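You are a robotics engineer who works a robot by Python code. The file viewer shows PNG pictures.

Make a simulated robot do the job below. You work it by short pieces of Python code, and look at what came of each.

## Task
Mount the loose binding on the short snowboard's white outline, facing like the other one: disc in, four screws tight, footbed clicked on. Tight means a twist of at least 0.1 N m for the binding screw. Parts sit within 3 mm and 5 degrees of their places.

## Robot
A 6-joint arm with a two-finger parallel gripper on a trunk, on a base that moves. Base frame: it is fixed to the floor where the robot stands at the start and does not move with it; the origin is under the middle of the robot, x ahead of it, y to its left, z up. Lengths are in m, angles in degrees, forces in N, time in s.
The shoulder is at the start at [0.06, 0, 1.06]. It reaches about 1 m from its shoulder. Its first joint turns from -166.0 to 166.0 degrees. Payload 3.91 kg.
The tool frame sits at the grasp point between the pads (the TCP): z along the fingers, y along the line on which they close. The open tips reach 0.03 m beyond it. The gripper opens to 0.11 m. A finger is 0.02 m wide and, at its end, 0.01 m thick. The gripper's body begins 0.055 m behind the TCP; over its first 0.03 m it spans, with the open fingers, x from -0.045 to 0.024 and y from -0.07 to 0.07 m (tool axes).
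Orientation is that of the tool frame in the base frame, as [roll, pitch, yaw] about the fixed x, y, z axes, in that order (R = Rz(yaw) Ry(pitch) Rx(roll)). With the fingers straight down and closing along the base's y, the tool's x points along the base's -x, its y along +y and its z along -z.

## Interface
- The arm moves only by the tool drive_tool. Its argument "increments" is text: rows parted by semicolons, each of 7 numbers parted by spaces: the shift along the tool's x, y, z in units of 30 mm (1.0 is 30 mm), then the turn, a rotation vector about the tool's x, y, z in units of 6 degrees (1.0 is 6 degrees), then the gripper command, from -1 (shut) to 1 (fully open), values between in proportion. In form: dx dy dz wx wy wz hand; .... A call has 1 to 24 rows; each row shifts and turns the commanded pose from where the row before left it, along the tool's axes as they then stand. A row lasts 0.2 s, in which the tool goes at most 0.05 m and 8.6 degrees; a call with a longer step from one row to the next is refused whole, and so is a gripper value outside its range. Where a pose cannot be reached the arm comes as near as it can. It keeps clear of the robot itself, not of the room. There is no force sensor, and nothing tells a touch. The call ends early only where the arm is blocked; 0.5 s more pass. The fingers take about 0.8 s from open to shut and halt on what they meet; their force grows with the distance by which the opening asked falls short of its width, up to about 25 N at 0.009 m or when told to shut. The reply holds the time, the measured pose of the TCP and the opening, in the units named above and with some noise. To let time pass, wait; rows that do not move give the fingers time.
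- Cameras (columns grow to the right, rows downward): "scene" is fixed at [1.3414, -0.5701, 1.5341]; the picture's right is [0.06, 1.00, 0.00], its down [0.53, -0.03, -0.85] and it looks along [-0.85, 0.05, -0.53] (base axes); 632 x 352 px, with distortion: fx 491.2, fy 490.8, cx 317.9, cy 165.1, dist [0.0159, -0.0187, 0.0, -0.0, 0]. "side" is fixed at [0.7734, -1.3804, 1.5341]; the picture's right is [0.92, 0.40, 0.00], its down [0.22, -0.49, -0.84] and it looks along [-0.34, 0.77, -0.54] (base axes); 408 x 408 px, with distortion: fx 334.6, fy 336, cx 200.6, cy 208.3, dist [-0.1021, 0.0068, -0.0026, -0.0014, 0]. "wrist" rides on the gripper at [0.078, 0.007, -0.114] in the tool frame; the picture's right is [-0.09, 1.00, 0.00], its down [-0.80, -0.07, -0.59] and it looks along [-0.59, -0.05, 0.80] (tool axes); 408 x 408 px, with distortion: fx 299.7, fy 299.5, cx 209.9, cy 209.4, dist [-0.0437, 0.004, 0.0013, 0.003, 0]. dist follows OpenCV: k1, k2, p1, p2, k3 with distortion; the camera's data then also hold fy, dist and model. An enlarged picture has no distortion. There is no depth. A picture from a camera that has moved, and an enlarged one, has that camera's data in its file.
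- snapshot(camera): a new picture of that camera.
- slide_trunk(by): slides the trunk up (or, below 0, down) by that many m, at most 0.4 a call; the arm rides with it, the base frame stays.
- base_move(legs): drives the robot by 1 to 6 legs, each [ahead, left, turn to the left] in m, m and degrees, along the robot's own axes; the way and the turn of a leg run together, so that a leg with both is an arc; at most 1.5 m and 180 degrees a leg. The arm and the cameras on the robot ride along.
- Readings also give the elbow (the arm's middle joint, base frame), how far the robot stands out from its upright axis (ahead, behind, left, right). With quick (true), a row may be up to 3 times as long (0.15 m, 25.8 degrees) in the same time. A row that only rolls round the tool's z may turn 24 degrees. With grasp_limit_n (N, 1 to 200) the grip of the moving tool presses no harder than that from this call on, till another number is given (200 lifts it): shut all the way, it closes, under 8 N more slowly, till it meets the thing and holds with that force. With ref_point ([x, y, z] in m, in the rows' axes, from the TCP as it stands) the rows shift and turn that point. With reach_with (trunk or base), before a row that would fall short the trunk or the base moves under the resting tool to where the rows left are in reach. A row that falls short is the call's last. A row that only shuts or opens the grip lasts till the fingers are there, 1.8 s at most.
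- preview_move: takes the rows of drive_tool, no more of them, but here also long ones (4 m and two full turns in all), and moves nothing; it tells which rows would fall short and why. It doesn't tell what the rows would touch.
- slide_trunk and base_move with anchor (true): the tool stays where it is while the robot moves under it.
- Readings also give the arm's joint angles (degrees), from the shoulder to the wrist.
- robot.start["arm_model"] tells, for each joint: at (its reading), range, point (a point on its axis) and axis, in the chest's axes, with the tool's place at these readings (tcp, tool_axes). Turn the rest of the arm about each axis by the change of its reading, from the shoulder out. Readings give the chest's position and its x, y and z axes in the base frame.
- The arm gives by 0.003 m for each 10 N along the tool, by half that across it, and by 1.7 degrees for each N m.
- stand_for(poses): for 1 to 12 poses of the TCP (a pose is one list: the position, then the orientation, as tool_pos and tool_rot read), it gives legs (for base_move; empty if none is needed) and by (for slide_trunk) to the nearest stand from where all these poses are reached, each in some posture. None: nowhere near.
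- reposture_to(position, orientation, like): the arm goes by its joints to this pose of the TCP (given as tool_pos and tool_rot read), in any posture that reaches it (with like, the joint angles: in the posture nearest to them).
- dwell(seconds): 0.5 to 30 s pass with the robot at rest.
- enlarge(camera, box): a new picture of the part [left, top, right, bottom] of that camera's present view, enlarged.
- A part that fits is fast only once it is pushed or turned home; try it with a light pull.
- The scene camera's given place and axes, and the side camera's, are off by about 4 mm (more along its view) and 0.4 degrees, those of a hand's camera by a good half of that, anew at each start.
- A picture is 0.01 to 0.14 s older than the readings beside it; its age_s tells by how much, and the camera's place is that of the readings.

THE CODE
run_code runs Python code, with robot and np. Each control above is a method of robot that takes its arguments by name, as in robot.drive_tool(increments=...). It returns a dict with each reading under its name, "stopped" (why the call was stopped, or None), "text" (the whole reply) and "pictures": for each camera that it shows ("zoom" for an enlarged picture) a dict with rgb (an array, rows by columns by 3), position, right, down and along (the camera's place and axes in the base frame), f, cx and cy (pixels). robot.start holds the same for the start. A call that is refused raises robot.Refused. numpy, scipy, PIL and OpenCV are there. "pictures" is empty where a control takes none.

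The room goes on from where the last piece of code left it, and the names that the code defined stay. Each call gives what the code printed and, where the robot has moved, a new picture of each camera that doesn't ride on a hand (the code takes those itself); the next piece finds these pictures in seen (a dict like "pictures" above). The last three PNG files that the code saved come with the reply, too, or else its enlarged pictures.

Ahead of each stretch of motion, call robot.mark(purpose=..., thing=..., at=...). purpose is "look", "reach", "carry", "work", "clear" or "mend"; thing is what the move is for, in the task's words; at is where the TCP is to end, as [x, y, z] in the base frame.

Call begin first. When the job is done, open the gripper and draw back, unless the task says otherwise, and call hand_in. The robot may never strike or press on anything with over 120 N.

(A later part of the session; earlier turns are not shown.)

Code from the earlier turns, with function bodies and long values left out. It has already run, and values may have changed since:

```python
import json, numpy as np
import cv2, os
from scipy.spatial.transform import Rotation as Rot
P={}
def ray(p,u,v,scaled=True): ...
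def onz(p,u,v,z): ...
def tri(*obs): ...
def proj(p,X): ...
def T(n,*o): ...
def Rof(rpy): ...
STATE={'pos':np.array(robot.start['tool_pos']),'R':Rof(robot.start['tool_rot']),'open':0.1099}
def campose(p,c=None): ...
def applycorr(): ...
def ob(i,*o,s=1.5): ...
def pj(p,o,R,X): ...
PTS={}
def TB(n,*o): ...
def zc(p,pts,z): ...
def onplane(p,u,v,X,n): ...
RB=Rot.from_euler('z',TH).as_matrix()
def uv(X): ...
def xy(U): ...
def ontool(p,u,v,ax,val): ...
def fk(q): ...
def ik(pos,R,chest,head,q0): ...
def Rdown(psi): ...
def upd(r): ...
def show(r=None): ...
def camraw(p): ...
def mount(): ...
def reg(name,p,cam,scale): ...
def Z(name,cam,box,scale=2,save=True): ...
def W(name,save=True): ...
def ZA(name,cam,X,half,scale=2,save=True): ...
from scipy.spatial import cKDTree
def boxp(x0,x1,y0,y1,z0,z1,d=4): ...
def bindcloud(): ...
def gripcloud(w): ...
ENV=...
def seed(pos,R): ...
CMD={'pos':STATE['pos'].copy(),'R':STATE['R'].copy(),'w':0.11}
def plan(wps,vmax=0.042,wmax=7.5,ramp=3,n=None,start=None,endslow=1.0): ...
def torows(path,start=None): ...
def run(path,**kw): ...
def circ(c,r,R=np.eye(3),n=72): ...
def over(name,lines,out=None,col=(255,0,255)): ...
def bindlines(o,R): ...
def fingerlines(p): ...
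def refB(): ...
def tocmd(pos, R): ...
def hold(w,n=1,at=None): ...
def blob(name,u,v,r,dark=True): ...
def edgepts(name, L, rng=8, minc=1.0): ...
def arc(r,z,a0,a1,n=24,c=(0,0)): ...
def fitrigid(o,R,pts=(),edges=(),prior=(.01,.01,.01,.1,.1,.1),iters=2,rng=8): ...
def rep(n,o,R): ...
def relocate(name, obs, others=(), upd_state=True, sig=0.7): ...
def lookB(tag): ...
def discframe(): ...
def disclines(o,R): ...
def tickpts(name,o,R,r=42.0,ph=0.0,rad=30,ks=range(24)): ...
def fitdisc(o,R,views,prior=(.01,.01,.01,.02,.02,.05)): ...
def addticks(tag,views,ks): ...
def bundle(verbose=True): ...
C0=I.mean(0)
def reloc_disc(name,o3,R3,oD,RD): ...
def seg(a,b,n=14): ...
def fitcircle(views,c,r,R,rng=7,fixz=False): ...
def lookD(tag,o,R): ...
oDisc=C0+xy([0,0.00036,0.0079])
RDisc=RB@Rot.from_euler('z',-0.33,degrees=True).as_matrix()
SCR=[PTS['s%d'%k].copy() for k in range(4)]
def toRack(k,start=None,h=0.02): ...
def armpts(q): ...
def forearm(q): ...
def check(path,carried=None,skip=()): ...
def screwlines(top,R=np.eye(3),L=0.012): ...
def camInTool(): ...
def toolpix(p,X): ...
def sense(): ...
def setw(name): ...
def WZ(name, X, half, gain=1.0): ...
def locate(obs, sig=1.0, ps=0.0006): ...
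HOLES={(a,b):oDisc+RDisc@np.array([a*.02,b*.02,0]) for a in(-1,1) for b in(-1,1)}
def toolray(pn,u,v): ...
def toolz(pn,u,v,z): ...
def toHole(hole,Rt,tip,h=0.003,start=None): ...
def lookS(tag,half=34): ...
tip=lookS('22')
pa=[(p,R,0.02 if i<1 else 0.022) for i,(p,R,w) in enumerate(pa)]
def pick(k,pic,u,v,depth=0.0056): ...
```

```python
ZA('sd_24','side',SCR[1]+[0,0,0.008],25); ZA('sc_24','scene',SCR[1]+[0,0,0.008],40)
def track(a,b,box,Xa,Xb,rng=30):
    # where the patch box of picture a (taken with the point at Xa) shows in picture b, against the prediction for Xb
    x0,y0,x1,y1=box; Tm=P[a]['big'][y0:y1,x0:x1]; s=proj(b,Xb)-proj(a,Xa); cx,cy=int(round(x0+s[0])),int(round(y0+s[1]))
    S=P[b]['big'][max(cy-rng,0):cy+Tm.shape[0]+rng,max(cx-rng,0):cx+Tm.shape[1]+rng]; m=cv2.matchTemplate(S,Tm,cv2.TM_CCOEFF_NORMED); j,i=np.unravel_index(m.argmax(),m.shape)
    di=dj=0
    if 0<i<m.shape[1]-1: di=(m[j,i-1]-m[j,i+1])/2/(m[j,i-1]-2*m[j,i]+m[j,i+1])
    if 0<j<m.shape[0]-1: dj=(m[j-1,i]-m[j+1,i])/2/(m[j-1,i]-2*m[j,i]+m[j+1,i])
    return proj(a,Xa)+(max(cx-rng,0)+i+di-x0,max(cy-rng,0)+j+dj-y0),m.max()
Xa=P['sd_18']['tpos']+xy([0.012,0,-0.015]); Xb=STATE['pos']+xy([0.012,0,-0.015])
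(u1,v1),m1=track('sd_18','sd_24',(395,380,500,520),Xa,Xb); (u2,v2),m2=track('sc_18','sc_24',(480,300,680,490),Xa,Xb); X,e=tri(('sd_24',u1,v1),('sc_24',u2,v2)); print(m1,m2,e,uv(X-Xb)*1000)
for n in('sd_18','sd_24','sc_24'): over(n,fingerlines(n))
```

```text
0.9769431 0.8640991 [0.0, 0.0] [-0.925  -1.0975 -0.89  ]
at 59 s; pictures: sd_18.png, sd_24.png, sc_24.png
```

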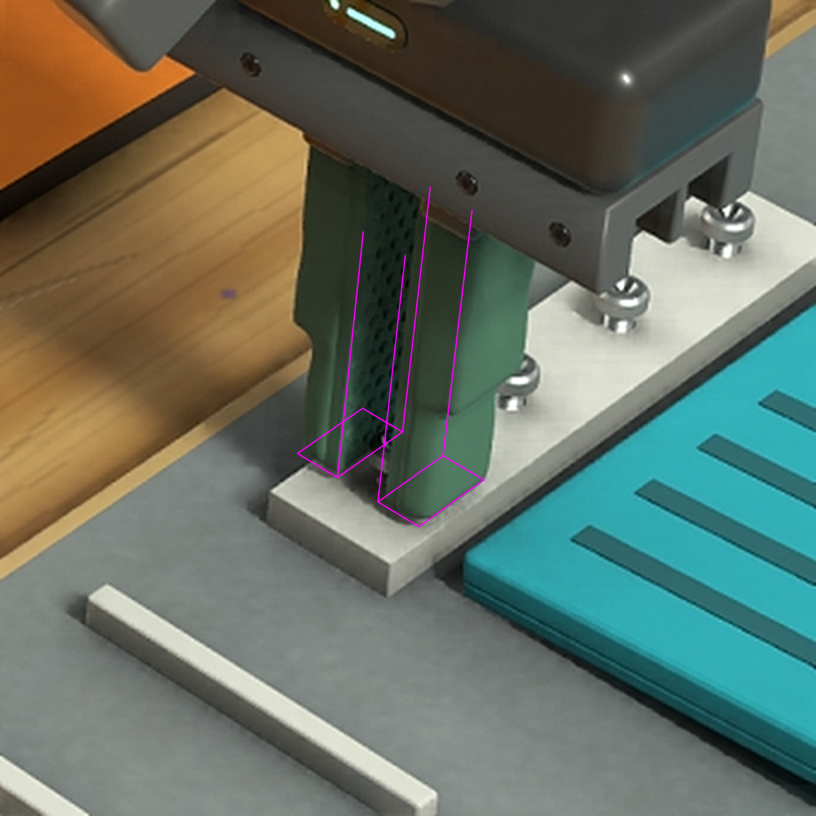

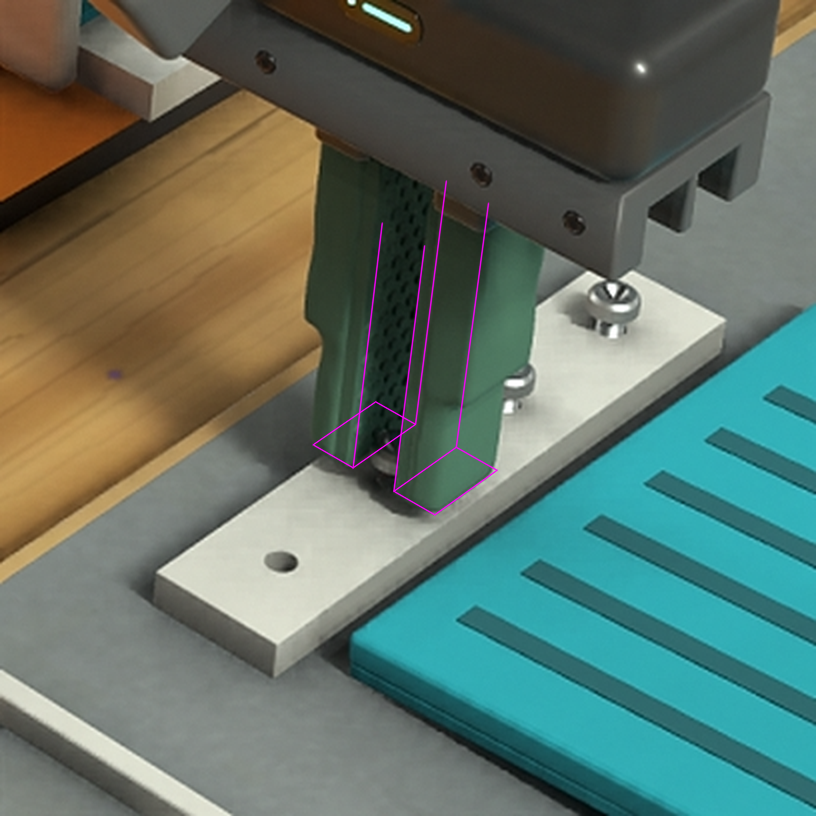

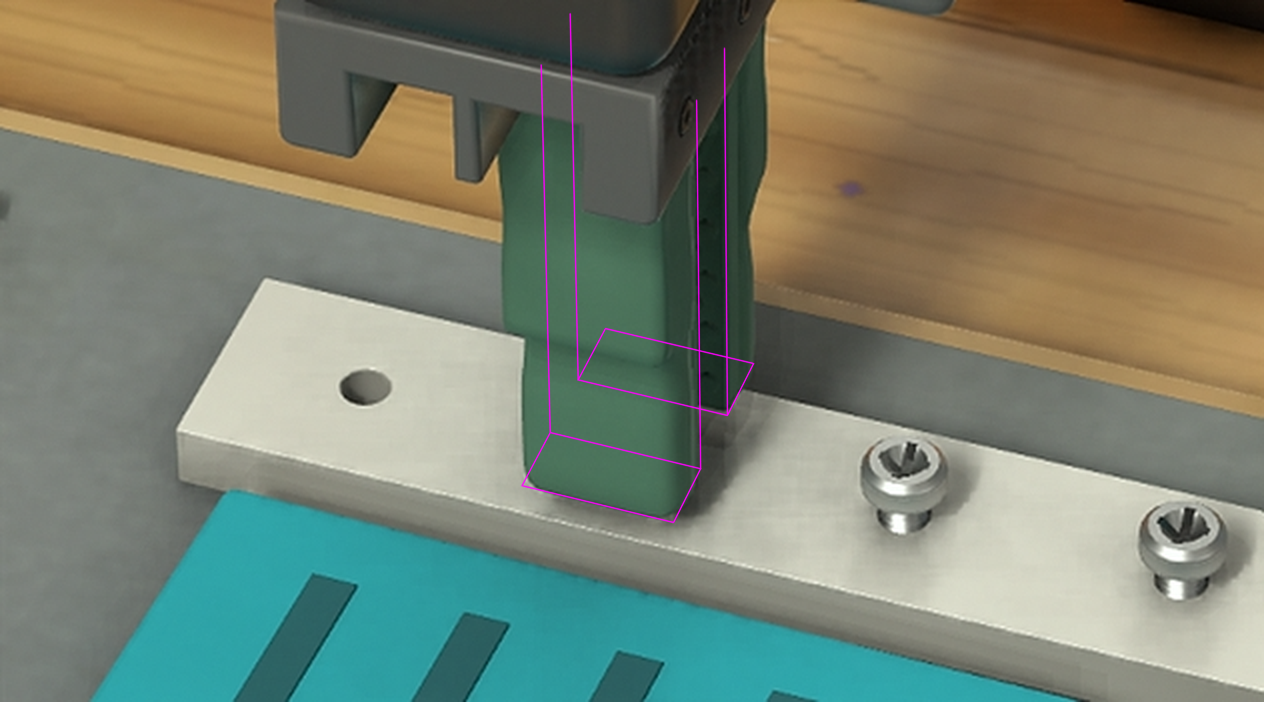

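```python
def inhand(pic,u,v,ztop):
    top=toolz(pic,u,v,ztop); ax=STATE['R'].T@np.array([0,0,-1.]); return top,top+ax*0.0172
tp_,TIP=inhand('w24',387,437,0.0267); print(tp_*1000,TIP*1000)
OFF_DISC=xy([0.0002,0.0012,0.0003]); hole=HOLES[(-1,1)]
robot.mark(purpose='carry',thing='binding screw',at=list(hole+[0,0,0.036]))
pa=toHole(hole,CMD['R'],TIP); print(len(pa)); check(pa[2:-2],np.array([TIP]))
r=run(pa)
tip=lookS('25'); print('tip-hole mm',uv(tip-hole)*1000)
P['ws25']['big']=P['ws25']['view']; over('ws25',[circ(hole,.0035),circ(tip,.003),circ(STATE['pos']+STATE['R']@tp_,.00435)]); ZA('sd_25','side',tip,20); over('sd_25',[circ(hole,.0035),circ(tip,.003)])
```

```text
[ 0.3291 -0.1048 26.7   ] [ 0.3281 -0.1008 43.9   ]
17
clearances {('grip', 'fb'): (0.0648, 0), ('load', 'fb'): (0.0566, 0), ('forearm', 'mounted'): (0.0742, 0), ('grip', 'new'): (0.0316, 12), ('load', 'new'): (0.0178, 12)} ik err 0.0 q end [ 27.  43.   0. 111.   1.  27. -95.]
t 63.0 stopped None uv [ 0.5312 -0.5154  0.9047] psi -90.17 z-axis [-0.0017  0.     -1.    ] open 0.0101 q [27.1, 45.1, 0.0, 111.3, 0.0, 23.5, -94.4]
  meas uv [ 0.5316 -0.5154  0.9043] meas-cmd mm [0.43 0.32 1.28] deg [-0.22 -0.   -0.08]
disc fit n 21 med res 0.147 max 12.95
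ticks 17
disc seen off mm [ 0.22 -0.11  9.15] rot deg [ 0.05  0.06 -0.49]
locate mm [-0.28  0.42 -1.22] deg [ 0.   -0.01  0.15] med res 0.14 max 0.8 off [0.16 0.73 0.06]
tip-hole mm [-0.0301 -0.6388  2.7636]
at 63 s; pictures: scene, side, wd25.png, ws25.png, sd_25.png
```

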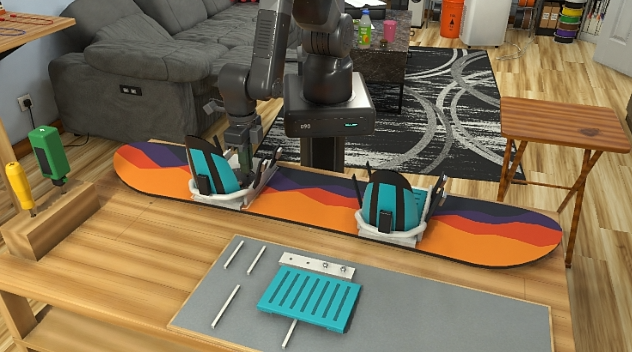

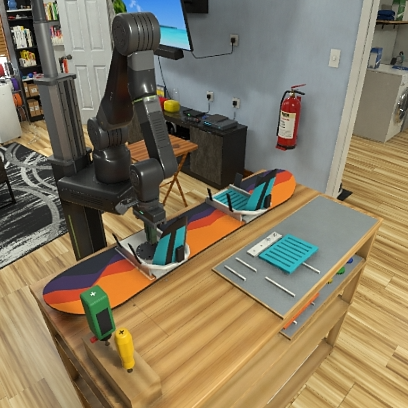

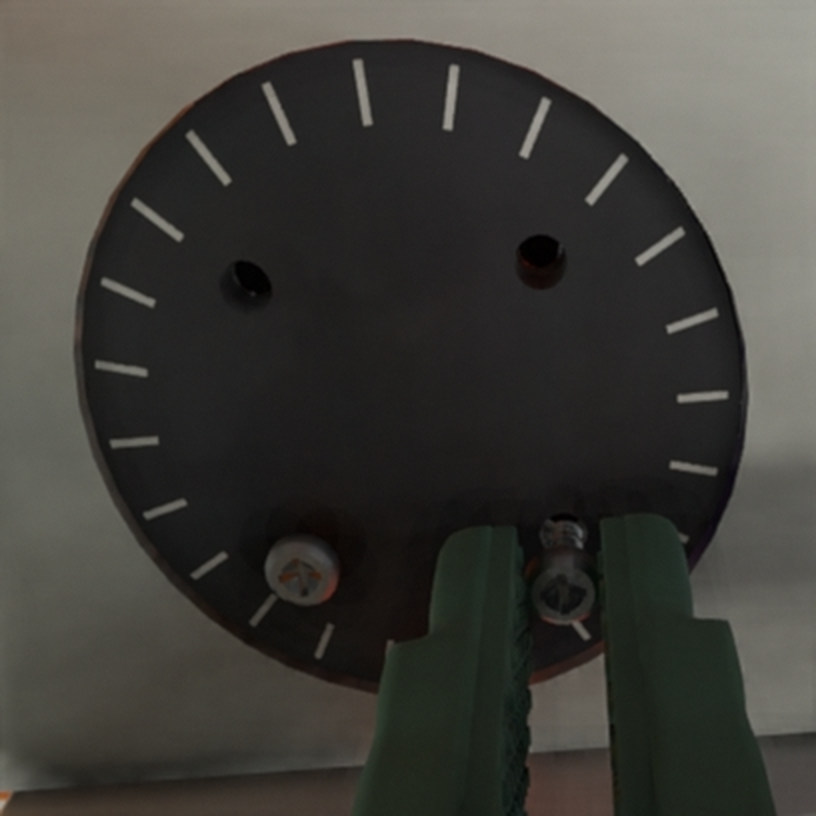

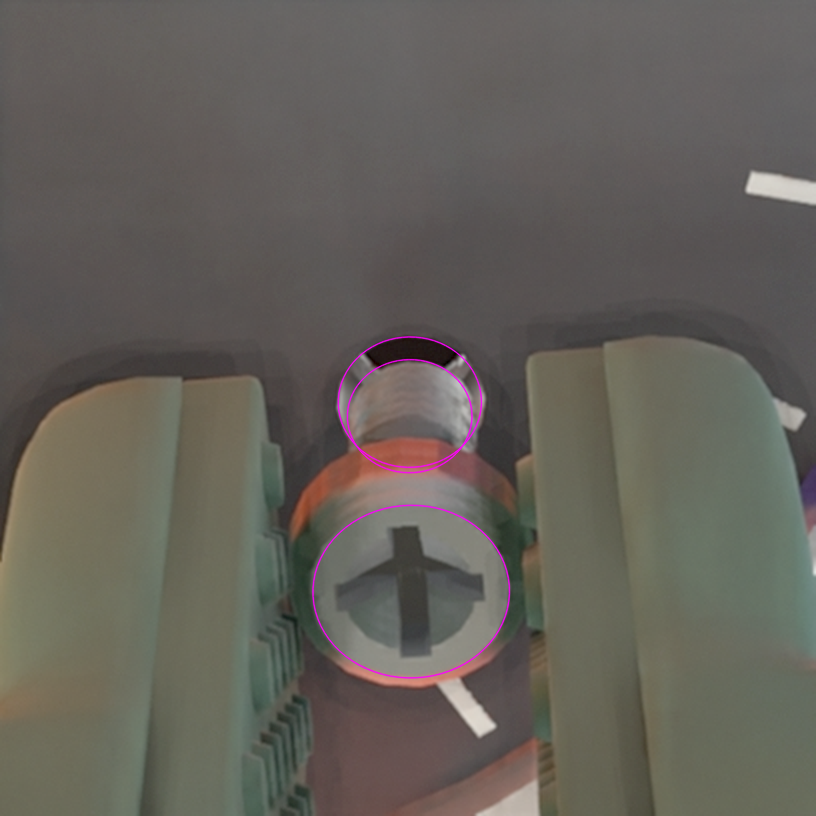

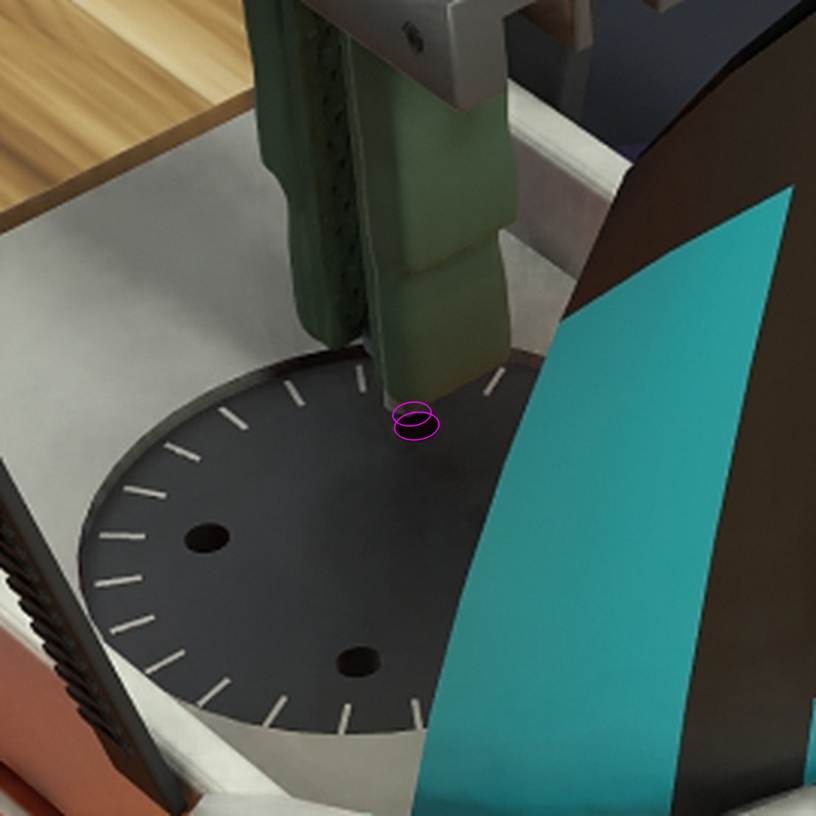

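```python
d=xy([0.0001,0.0002,0])
r=run(plan([(CMD['pos']+d+[0,0,-0.002],None,0.0),(CMD['pos']+d+[0,0,-0.0098],None,0.0)],n=5,ramp=1))
tip=lookS('26'); print('tip-hole mm',uv(tip-hole)*1000)
P['ws26']['big']=P['ws26']['view']; over('ws26',[circ(hole,.0035),circ(tip,.003),circ(STATE['pos']+STATE['R']@tp_,.00435)])
```

```text
t 64.3 stopped None uv [ 0.5319 -0.5153  0.8934] psi -90.17 z-axis [-0.0017  0.0018 -1.    ] open 0.0101 q [27.0, 46.7, 0.0, 111.0, 0.1, 22.3, -94.4]
  meas uv [ 0.5324 -0.5149  0.8938] meas-cmd mm [1.15 0.56 0.51] deg [-0.2   0.   -0.05]
disc fit n 21 med res 0.26599999999999996 max 11.97
ticks 17
disc seen off mm [-0.25 -0.27  8.  ] rot deg [ 0.05  0.09 -0.35]
locate mm [ 0.24  0.63 -0.12] deg [-0.01 -0.03  0.02] med res 0.19 max 0.8 off [1.38 1.19 0.39]
tip-hole mm [ 1.3045  0.0255 -6.7075]
at 64 s; pictures: scene, side, wd26.png, ws26.png
```

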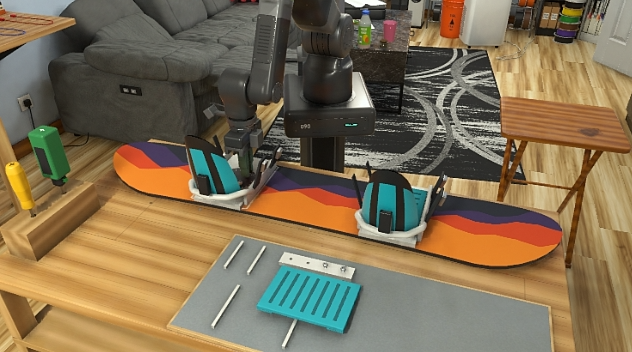

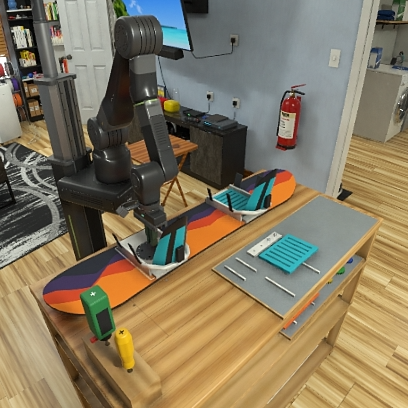

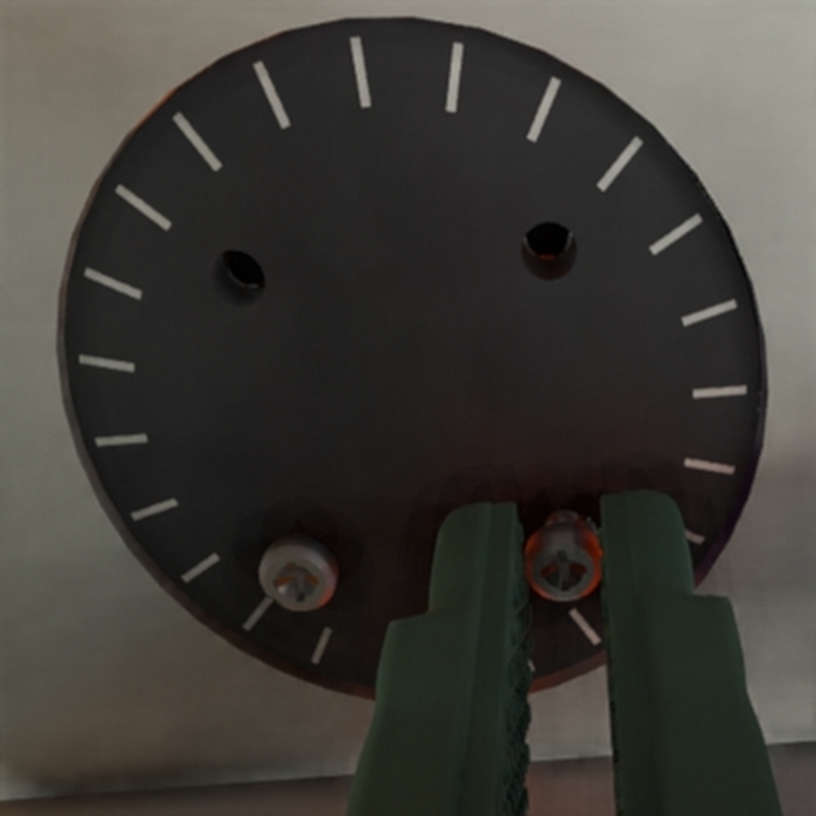

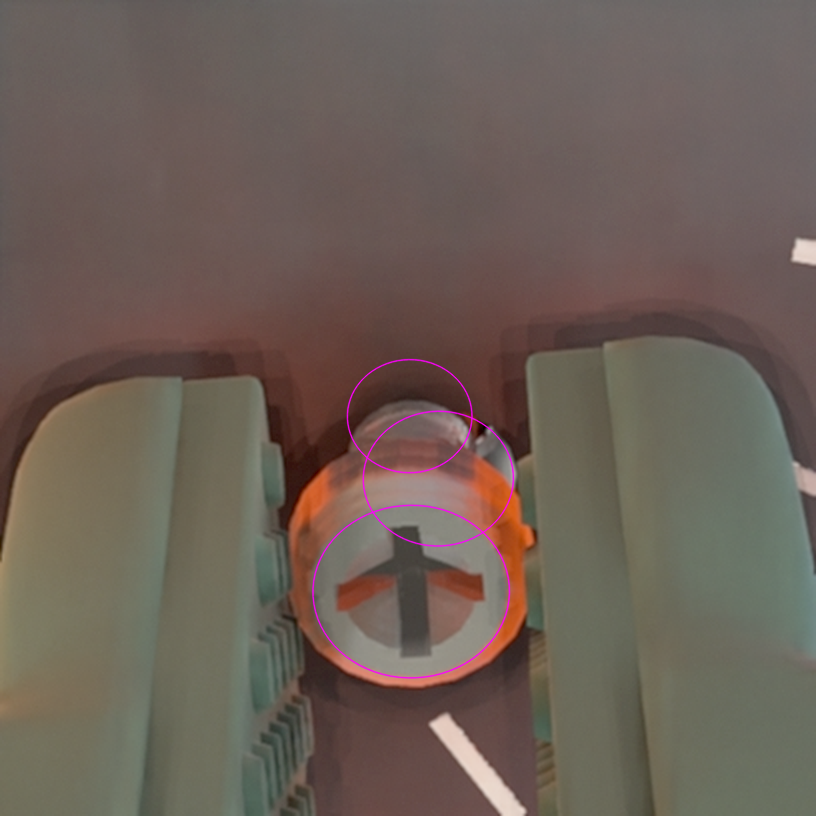

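```python
pa=plan([(CMD['pos']+xy([-0.001,-0.0004,-0.0012]),None,0.0)],n=2,ramp=1)
r=run(pa+hold(0.0,1,pa[-1])+hold(0.02,1,pa[-1]))
tip=lookS('27'); print('tip-hole mm',uv(tip-hole)*1000)
P['ws27']['big']=P['ws27']['view']; over('ws27',[circ(PTS['i1']+[0,0,0.01585],.00435)])
```

```text
t 65.6 stopped None uv [ 0.5312 -0.5155  0.8937] psi -90.17 z-axis [-0.0017  0.0018 -1.    ] open 0.0204 q [27.1, 46.8, 0.0, 111.2, 0.1, 22.0, -94.5]
  meas uv [ 0.5314 -0.5155  0.8937] meas-cmd mm [1.13 0.38 1.64] deg [-0.25 -0.06  0.  ]
disc fit n 21 med res 0.259 max 9.73
ticks 19
disc seen off mm [ 0.15 -0.3   9.28] rot deg [ 0.02 -0.03  0.39]
locate mm [ 0.1   0.91 -1.39] deg [-0.    0.01 -0.71] med res 0.24 max 0.7 off [1.23 1.29 0.26]
tip-hole mm [ 0.1687 -0.3093 -8.0414]
at 66 s; pictures: scene, side, wd27.png, ws27.png
```

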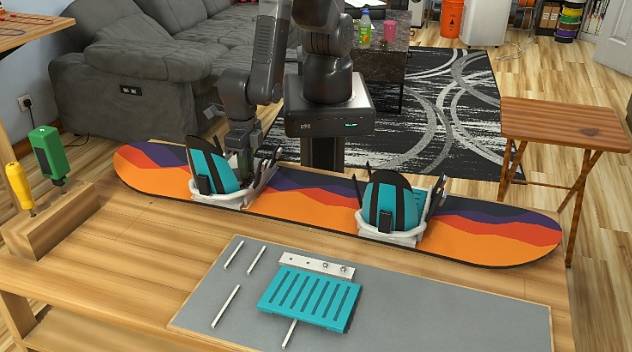

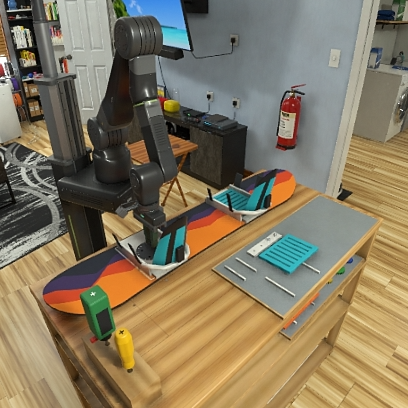

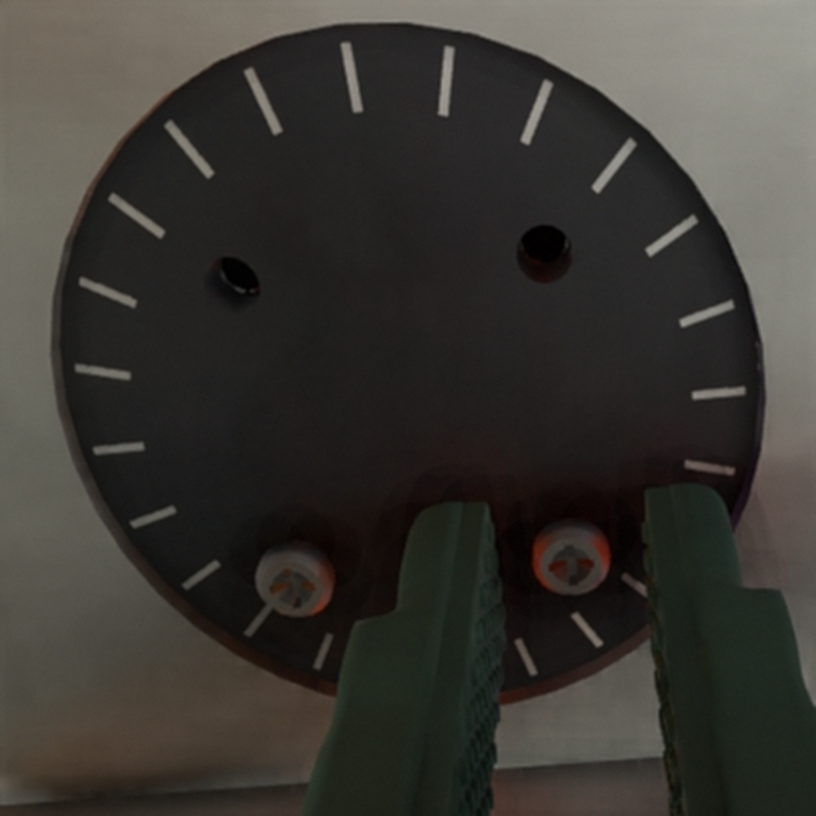

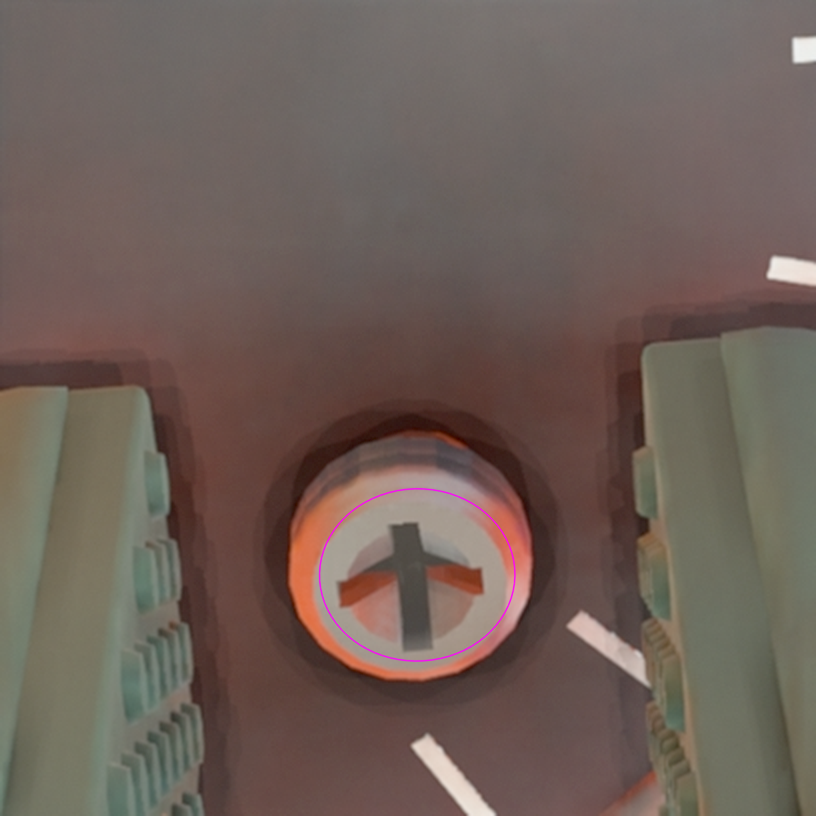

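```python
def Rlean(psi,t): return Rdown(psi)@Rot.from_euler('y',-t,degrees=True).as_matrix()
print(RB.T@Rlean(-90,10)[:,2])
ENV['scr']=np.vstack([circ(SCR[3]-[0,0,z],.0055) for z in(0,.004)])
for psi,t in((-90,10),(-90,16),(-70,12),(-60,10),(-50,10)):
    Rl=Rlean(psi,t); print(psi,t)
    for k in(2,3):
        g=SCR[k]-Rl@np.array([0,0,0.030])-[0,0,0.0052]; check([(g,Rl,0.021)],skip=('scr',) if k==3 else ())
    for hh in((1,-1),(-1,-1)):
        g=HOLES[hh]+[0,0,0.004]-Rl@np.array([0,0,0.030]); X=gripcloud(0.02); X=X[X[:,2]<0]@Rl.T+g; print('   hole',hh,cKDTree(ENV['new']).query(X)[0].min().round(4))
```

```text
[ 0.      0.1736 -0.9848]
-90 10
clearances {('grip', 'mounted'): (0.0565, 0), ('grip', 'fb'): (0.0047, 0), ('grip', 'scr'): (0.0226, 0), ('forearm', 'mounted'): (0.0299, 0)} ik err 0.0 q end [  3.  64.   0.  61.  12.  52. -77.]
clearances {('grip', 'mounted'): (0.0309, 0), ('grip', 'fb'): (0.005, 0), ('forearm', 'mounted'): (0.016, 0)} ik err 0.0 q end [ -0.  65.   0.  59.  12.  53. -74.]
   hole (1, -1) 0.0197
   hole (-1, -1) 0.0247
-90 16
clearances {('grip', 'mounted'): (0.0675, 0), ('grip', 'fb'): (0.0047, 0), ('grip', 'scr'): (0.0228, 0), ('forearm', 'mounted'): (0.0528, 0)} ik err 0.0 q end [  5.  64.   0.  61.  20.  52. -84.]
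clearances {('grip', 'mounted'): (0.0398, 0), ('grip', 'fb'): (0.005, 0), ('forearm', 'mounted'): (0.0296, 0)} ik err 0.0 q end [  2.  65.   0.  59.  19.  52. -81.]
   hole (1, -1) 0.0191
   hole (-1, -1) 0.0198
-70 12
clearances {('grip', 'mounted'): (0.0753, 0), ('grip', 'fb'): (0.0023, 0), ('grip', 'scr'): (0.0187, 0), ('forearm', 'mounted'): (0.0445, 0)} ik err 0.0 q end [  4.  66.   0.  57.  14.  58. -99.]
clearances {('grip', 'mounted'): (0.051, 0), ('grip', 'fb'): (0.0026, 0), ('forearm', 'mounted'): (0.0297, 0)} ik err 0.0 q end [  1.  67.   0.  55.  14.  59. -96.]
   hole (1, -1) 0.0163
   hole (-1, -1) 0.009
-60 10
clearances {('grip', 'mounted'): (0.073, 0), ('grip', 'fb'): (0.002, 0), ('grip', 'scr'): (0.016, 0), ('forearm', 'mounted'): (0.0378, 0)} ik err 0.0 q end [   3.   66.    0.   56.   11.   60. -106.]
clearances {('grip', 'mounted'): (0.0524, 0), ('grip', 'fb'): (0.0023, 0), ('forearm', 'mounted'): (0.0267, 0)} ik err 0.0 q end [  -0.   67.    0.   54.   11.   61. -103.]
   hole (1, -1) 0.015
   hole (-1, -1) 0.0073
-50 10
clearances {('grip', 'mounted'): (0.0743, 0), ('grip', 'fb'): (0.0024, 0), ('grip', 'scr'): (0.0126, 0), ('forearm', 'mounted'): (0.038, 0)} ik err 0.0 q end [   3.   67.    0.   55.   11.   62. -115.]
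clearances {('grip', 'mounted'): (0.0543, 0), ('grip', 'fb'): (0.0027, 0), ('forearm', 'mounted'): (0.0284, 0)} ik err 0.0 q end [  -0.   68.    0.   52.   11.   63. -112.]
   hole (1, -1) 0.0135
   hole (-1, -1) 0.0106
at 66 s; pictures: none, as the robot has not moved
```

```python
ENV.pop('scr')
Rl=Rlean(-90,12); OFF_RACK=xy([0.0003,0.0013,0.0])
def toRack2(k,Rl,h=0.016):
    s0=(CMD['pos'],CMD['R'],CMD['w']); g=SCR[k]-Rl@np.array([0,0,0.030])-[0,0,0.0046]-OFF_RACK; U=uv(s0[0]); gu=uv(g)
    pa=plan([(xy([U[0],U[1],0.965]),None,0.02),(xy([0.57,-0.46,1.018]),None,0.022),(xy([0.68,-0.37,1.018]),Rl,0.022),(xy([0.778,gu[1]-0.03,0.965]),Rl,0.022),(g+[0,0,h],Rl,0.022)],vmax=0.042,ramp=2.5,start=s0,endslow=1.6)
    check(pa[1:]); return pa
pa=toRack2(2,Rl)
robot.mark(purpose='reach',thing='binding screw',at=list(SCR[2]+[0,0,0.025]))
r=run(pa)
ZA('sc_28d','scene',C0+[0,0,0.015],55,save=False); ZA('sd_28d','side',C0+[0,0,0.015],34)
WZ('w28',SCR[2],50); over('w28',screwlines(SCR[2])[:1]); ZA('sd_28','side',SCR[2]+[0,0,0.008],25);over('sd_28',fingerlines('sd_28')); print(proj('w28',SCR[2]))
o,R=fitdisc(oDisc.copy(),RDisc.copy(),[('sc_28d',[8,9,10,11,12,13]),('sd_28d',range(11,19))],prior=(.01,.01,.0001,.0005,.0005,.05)); rep('disc',o,R)
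```

```text
clearances {('grip', 'new'): (0.0298, 4), ('grip', 'fb'): (0.0095, 14), ('grip', 'mounted'): (0.0582, 14), ('forearm', 'mounted'): (0.0474, 14)} ik err 0.0 q end [  4.  62.   0.  61.  14.  53. -79.]
t 69.3 stopped None uv [ 0.7746 -0.2369  0.9084] psi -89.87 z-axis [ 0.0065  0.2028 -0.9792] open 0.0219 q [3.4, 61.9, 0.0, 62.4, 13.8, 52.2, -79.1]
  meas uv [ 0.775 -0.237  0.908] meas-cmd mm [-0.56 -0.05  1.15] deg [-0.27 -0.39  0.01]
[409.8522 414.9812]
disc fit n 14 med res 0.427 max 9.45
disc off mm [-0.16 -0.2   7.93] rot deg [-0.01  0.    0.08]
at 69 s; pictures: scene, side, sd_28d.png, w28.png, sd_28.png
```

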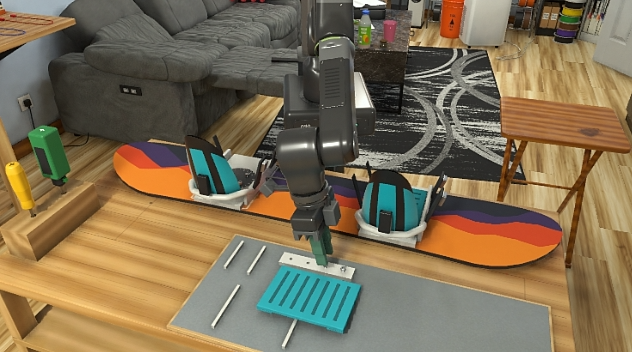

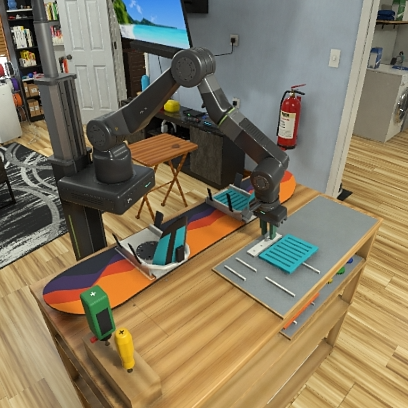

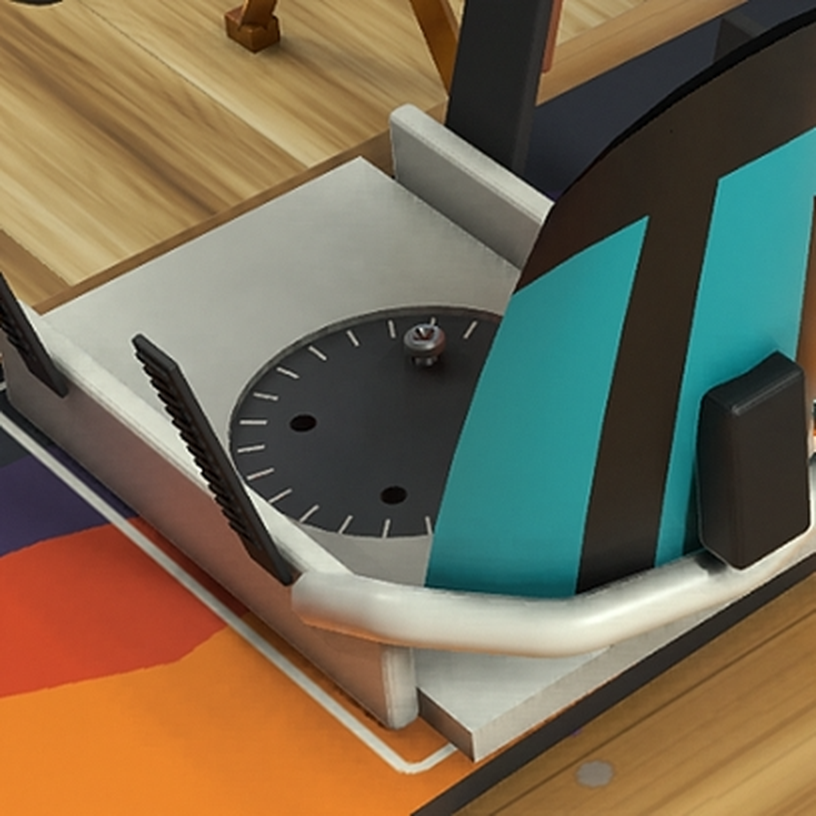

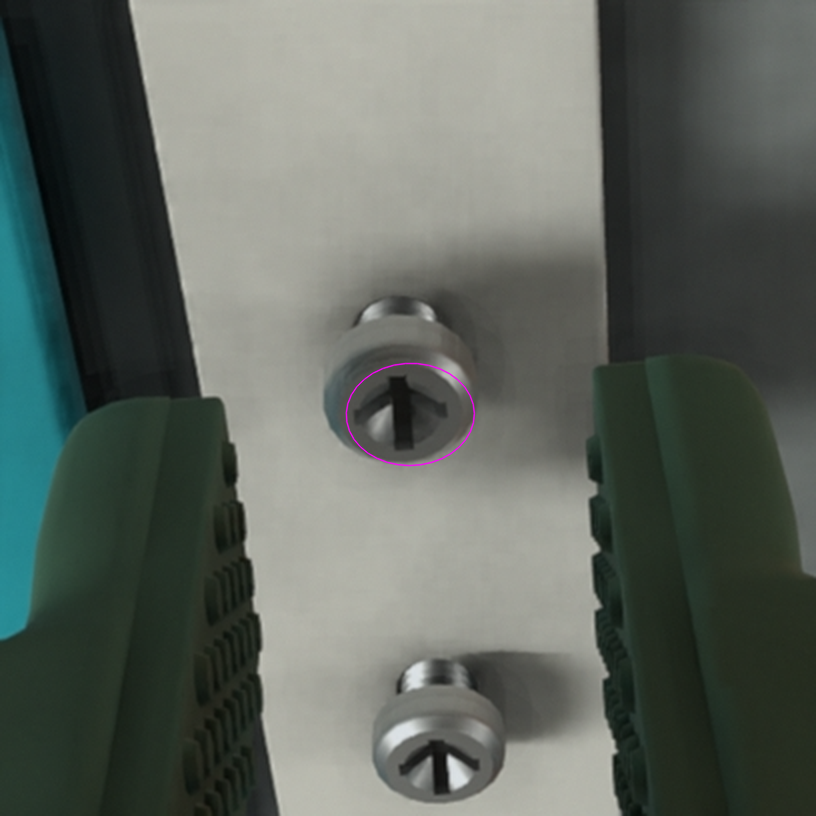

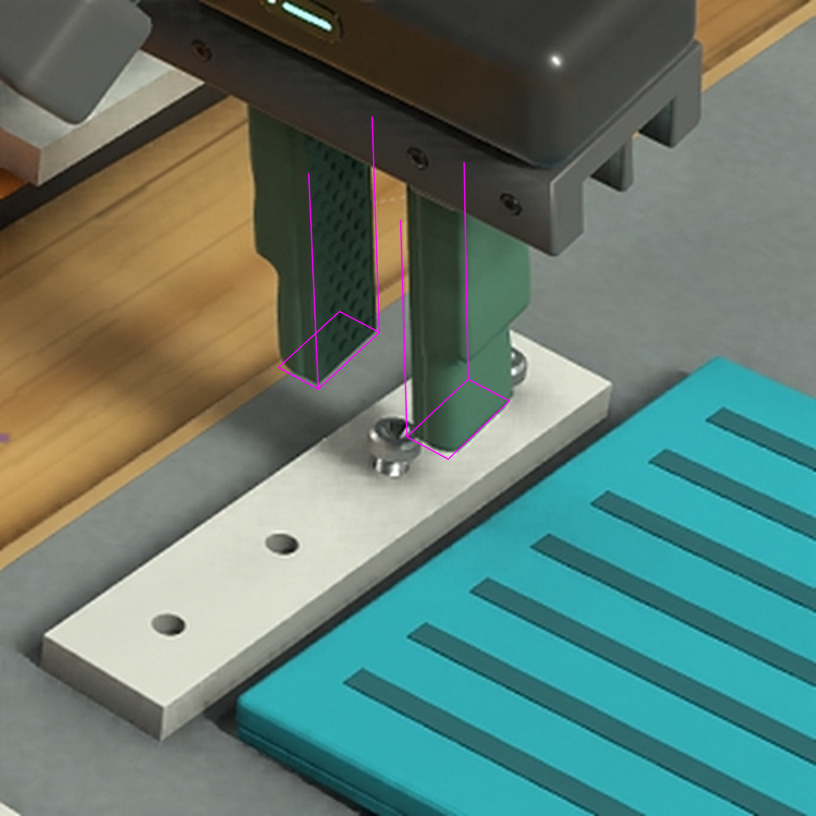

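```python
oDisc=C0+xy([-0.00015,-0.00015,0.0079]); RDisc=RB@Rot.from_euler('z',0.25,degrees=True).as_matrix()
HOLES={(a,b):oDisc+RDisc@np.array([a*.02,b*.02,0]) for a in(-1,1) for b in(-1,1)}
pick(2,'w28',400,413,depth=0.0048)
WZ('w29',SCR[2],34,gain=1.3); print(proj('w29',SCR[2]),STATE['R'].T@(SCR[2]-STATE['pos'])); ZA('sd_29','side',SCR[2]+[0,0,0.008],25);over('sd_29',fingerlines('sd_29'))
```

```text
locate mm [-0.67  0.16  0.09] deg [0. 0. 0.] med res 0.06 max 0.1 off [-1.23  0.11  1.24]
move [  1.3325   1.3249 -17.4106]
t 71.4 stopped None uv [ 0.7768 -0.2346  0.8903] psi -89.97 z-axis [-0.0001  0.1994 -0.9799] open 0.0101 q [3.4, 64.0, 0.0, 61.3, 14.0, 51.6, -79.3]
  meas uv [ 0.7775 -0.2352  0.8902] meas-cmd mm [0.59 0.43 0.75] deg [-0.49 -0.01  0.05]
[404.0499 407.7989] [-0.0009  0.0016  0.0248]
at 71 s; pictures: scene, side, w29.png, sd_29.png
```

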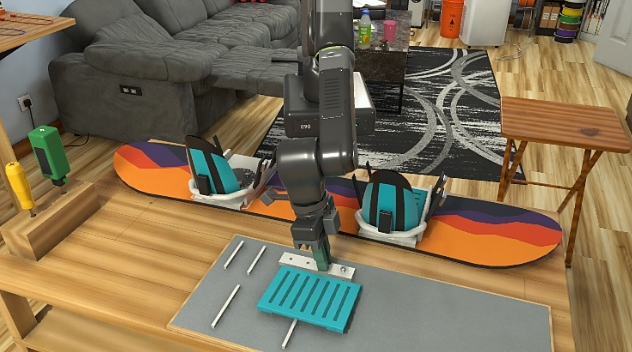

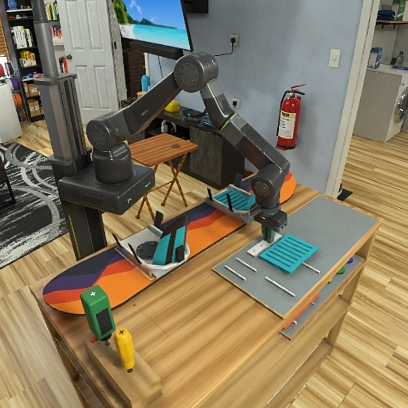

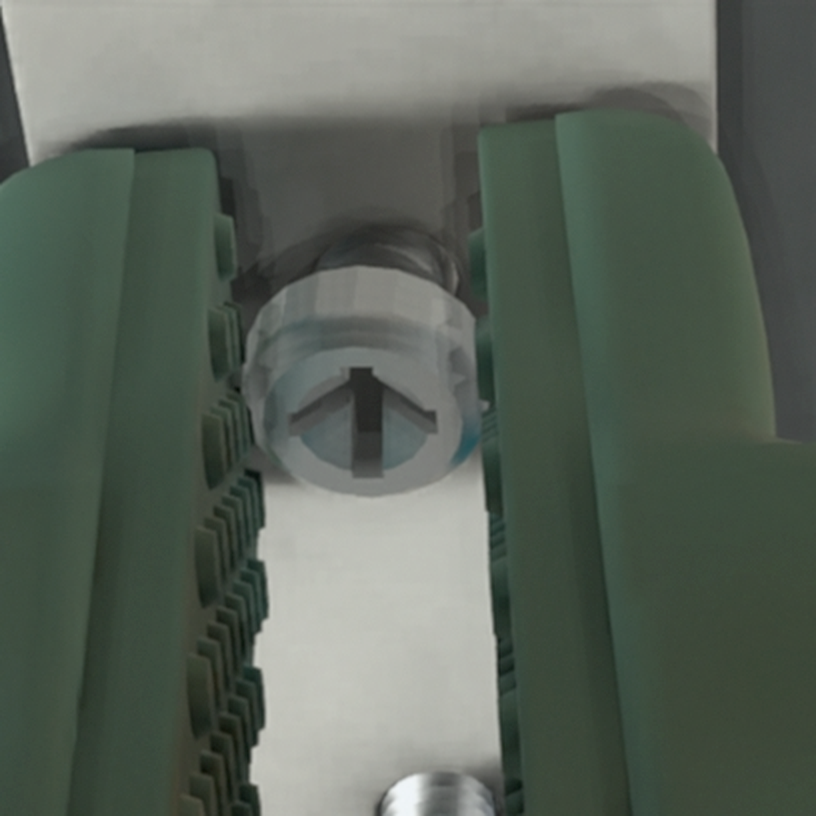

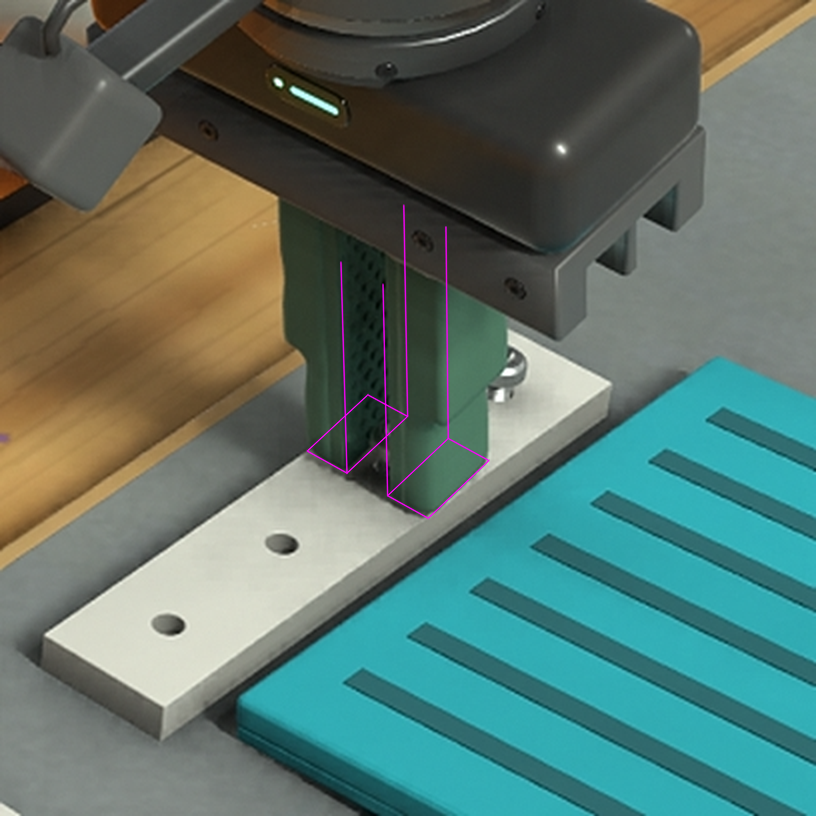

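```python
tp_,TIP=inhand('w29',364,422,0.0252); print(tp_*1000,TIP*1000)
OFF_DISC=xy([0.0007,0.0010,0.0003]); hole=HOLES[(1,-1)]
robot.mark(purpose='carry',thing='binding screw',at=list(hole+[0,0,0.036]))
pa=toHole(hole,CMD['R'],TIP,h=0.004); print(len(pa)); check(pa[1:-2],np.array([TIP]))
r=run(pa)
tip=lookS('30'); print('tip-hole mm',uv(tip-hole)*1000)
P['ws30']['big']=P['ws30']['view']; over('ws30',[circ(hole,.0035),circ(tip,.003),circ(STATE['pos']+STATE['R']@tp_,.00435)]); ZA('sd_30','side',tip,20); over('sd_30',[circ(hole,.0035),circ(tip,.003)])
```

```text
[-1.6829 -0.202  25.2   ] [ 1.7491 -0.2004 42.0541]
18
clearances {('grip', 'mounted'): (0.0561, 0), ('grip', 'fb'): (0.0266, 0), ('load', 'fb'): (0.0272, 0), ('forearm', 'mounted'): (0.0577, 0), ('grip', 'new'): (0.0282, 14), ('load', 'new'): (0.0191, 14), ('forearm', 'new'): (0.0737, 14)} ik err 0.0 q end [  39.   47.    0.   97.   18.   41. -120.]
t 75.4 stopped None uv [ 0.5703 -0.5633  0.9019] psi -89.87 z-axis [-0.0005  0.2011 -0.9796] open 0.0101 q [39.0, 48.8, 0.0, 97.0, 17.9, 38.9, -120.9]
  meas uv [ 0.5707 -0.5629  0.9024] meas-cmd mm [0.4  0.2  0.74] deg [-0.4   0.03  0.1 ]
disc fit n 20 med res 2.492 max 15.47
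ticks 7
disc seen off mm [ 0.15 -0.51  7.47] rot deg [-0.27  0.15  0.2 ]
locate mm [-0.14 -0.06  0.79] deg [ 0.02 -0.03  0.03] med res 0.1 max 0.8 off [0.26 0.15 1.53]
tip-hole mm [-0.4556 -1.1274  5.1849]
at 75 s; pictures: scene, side, wd30.png, ws30.png, sd_30.png
```

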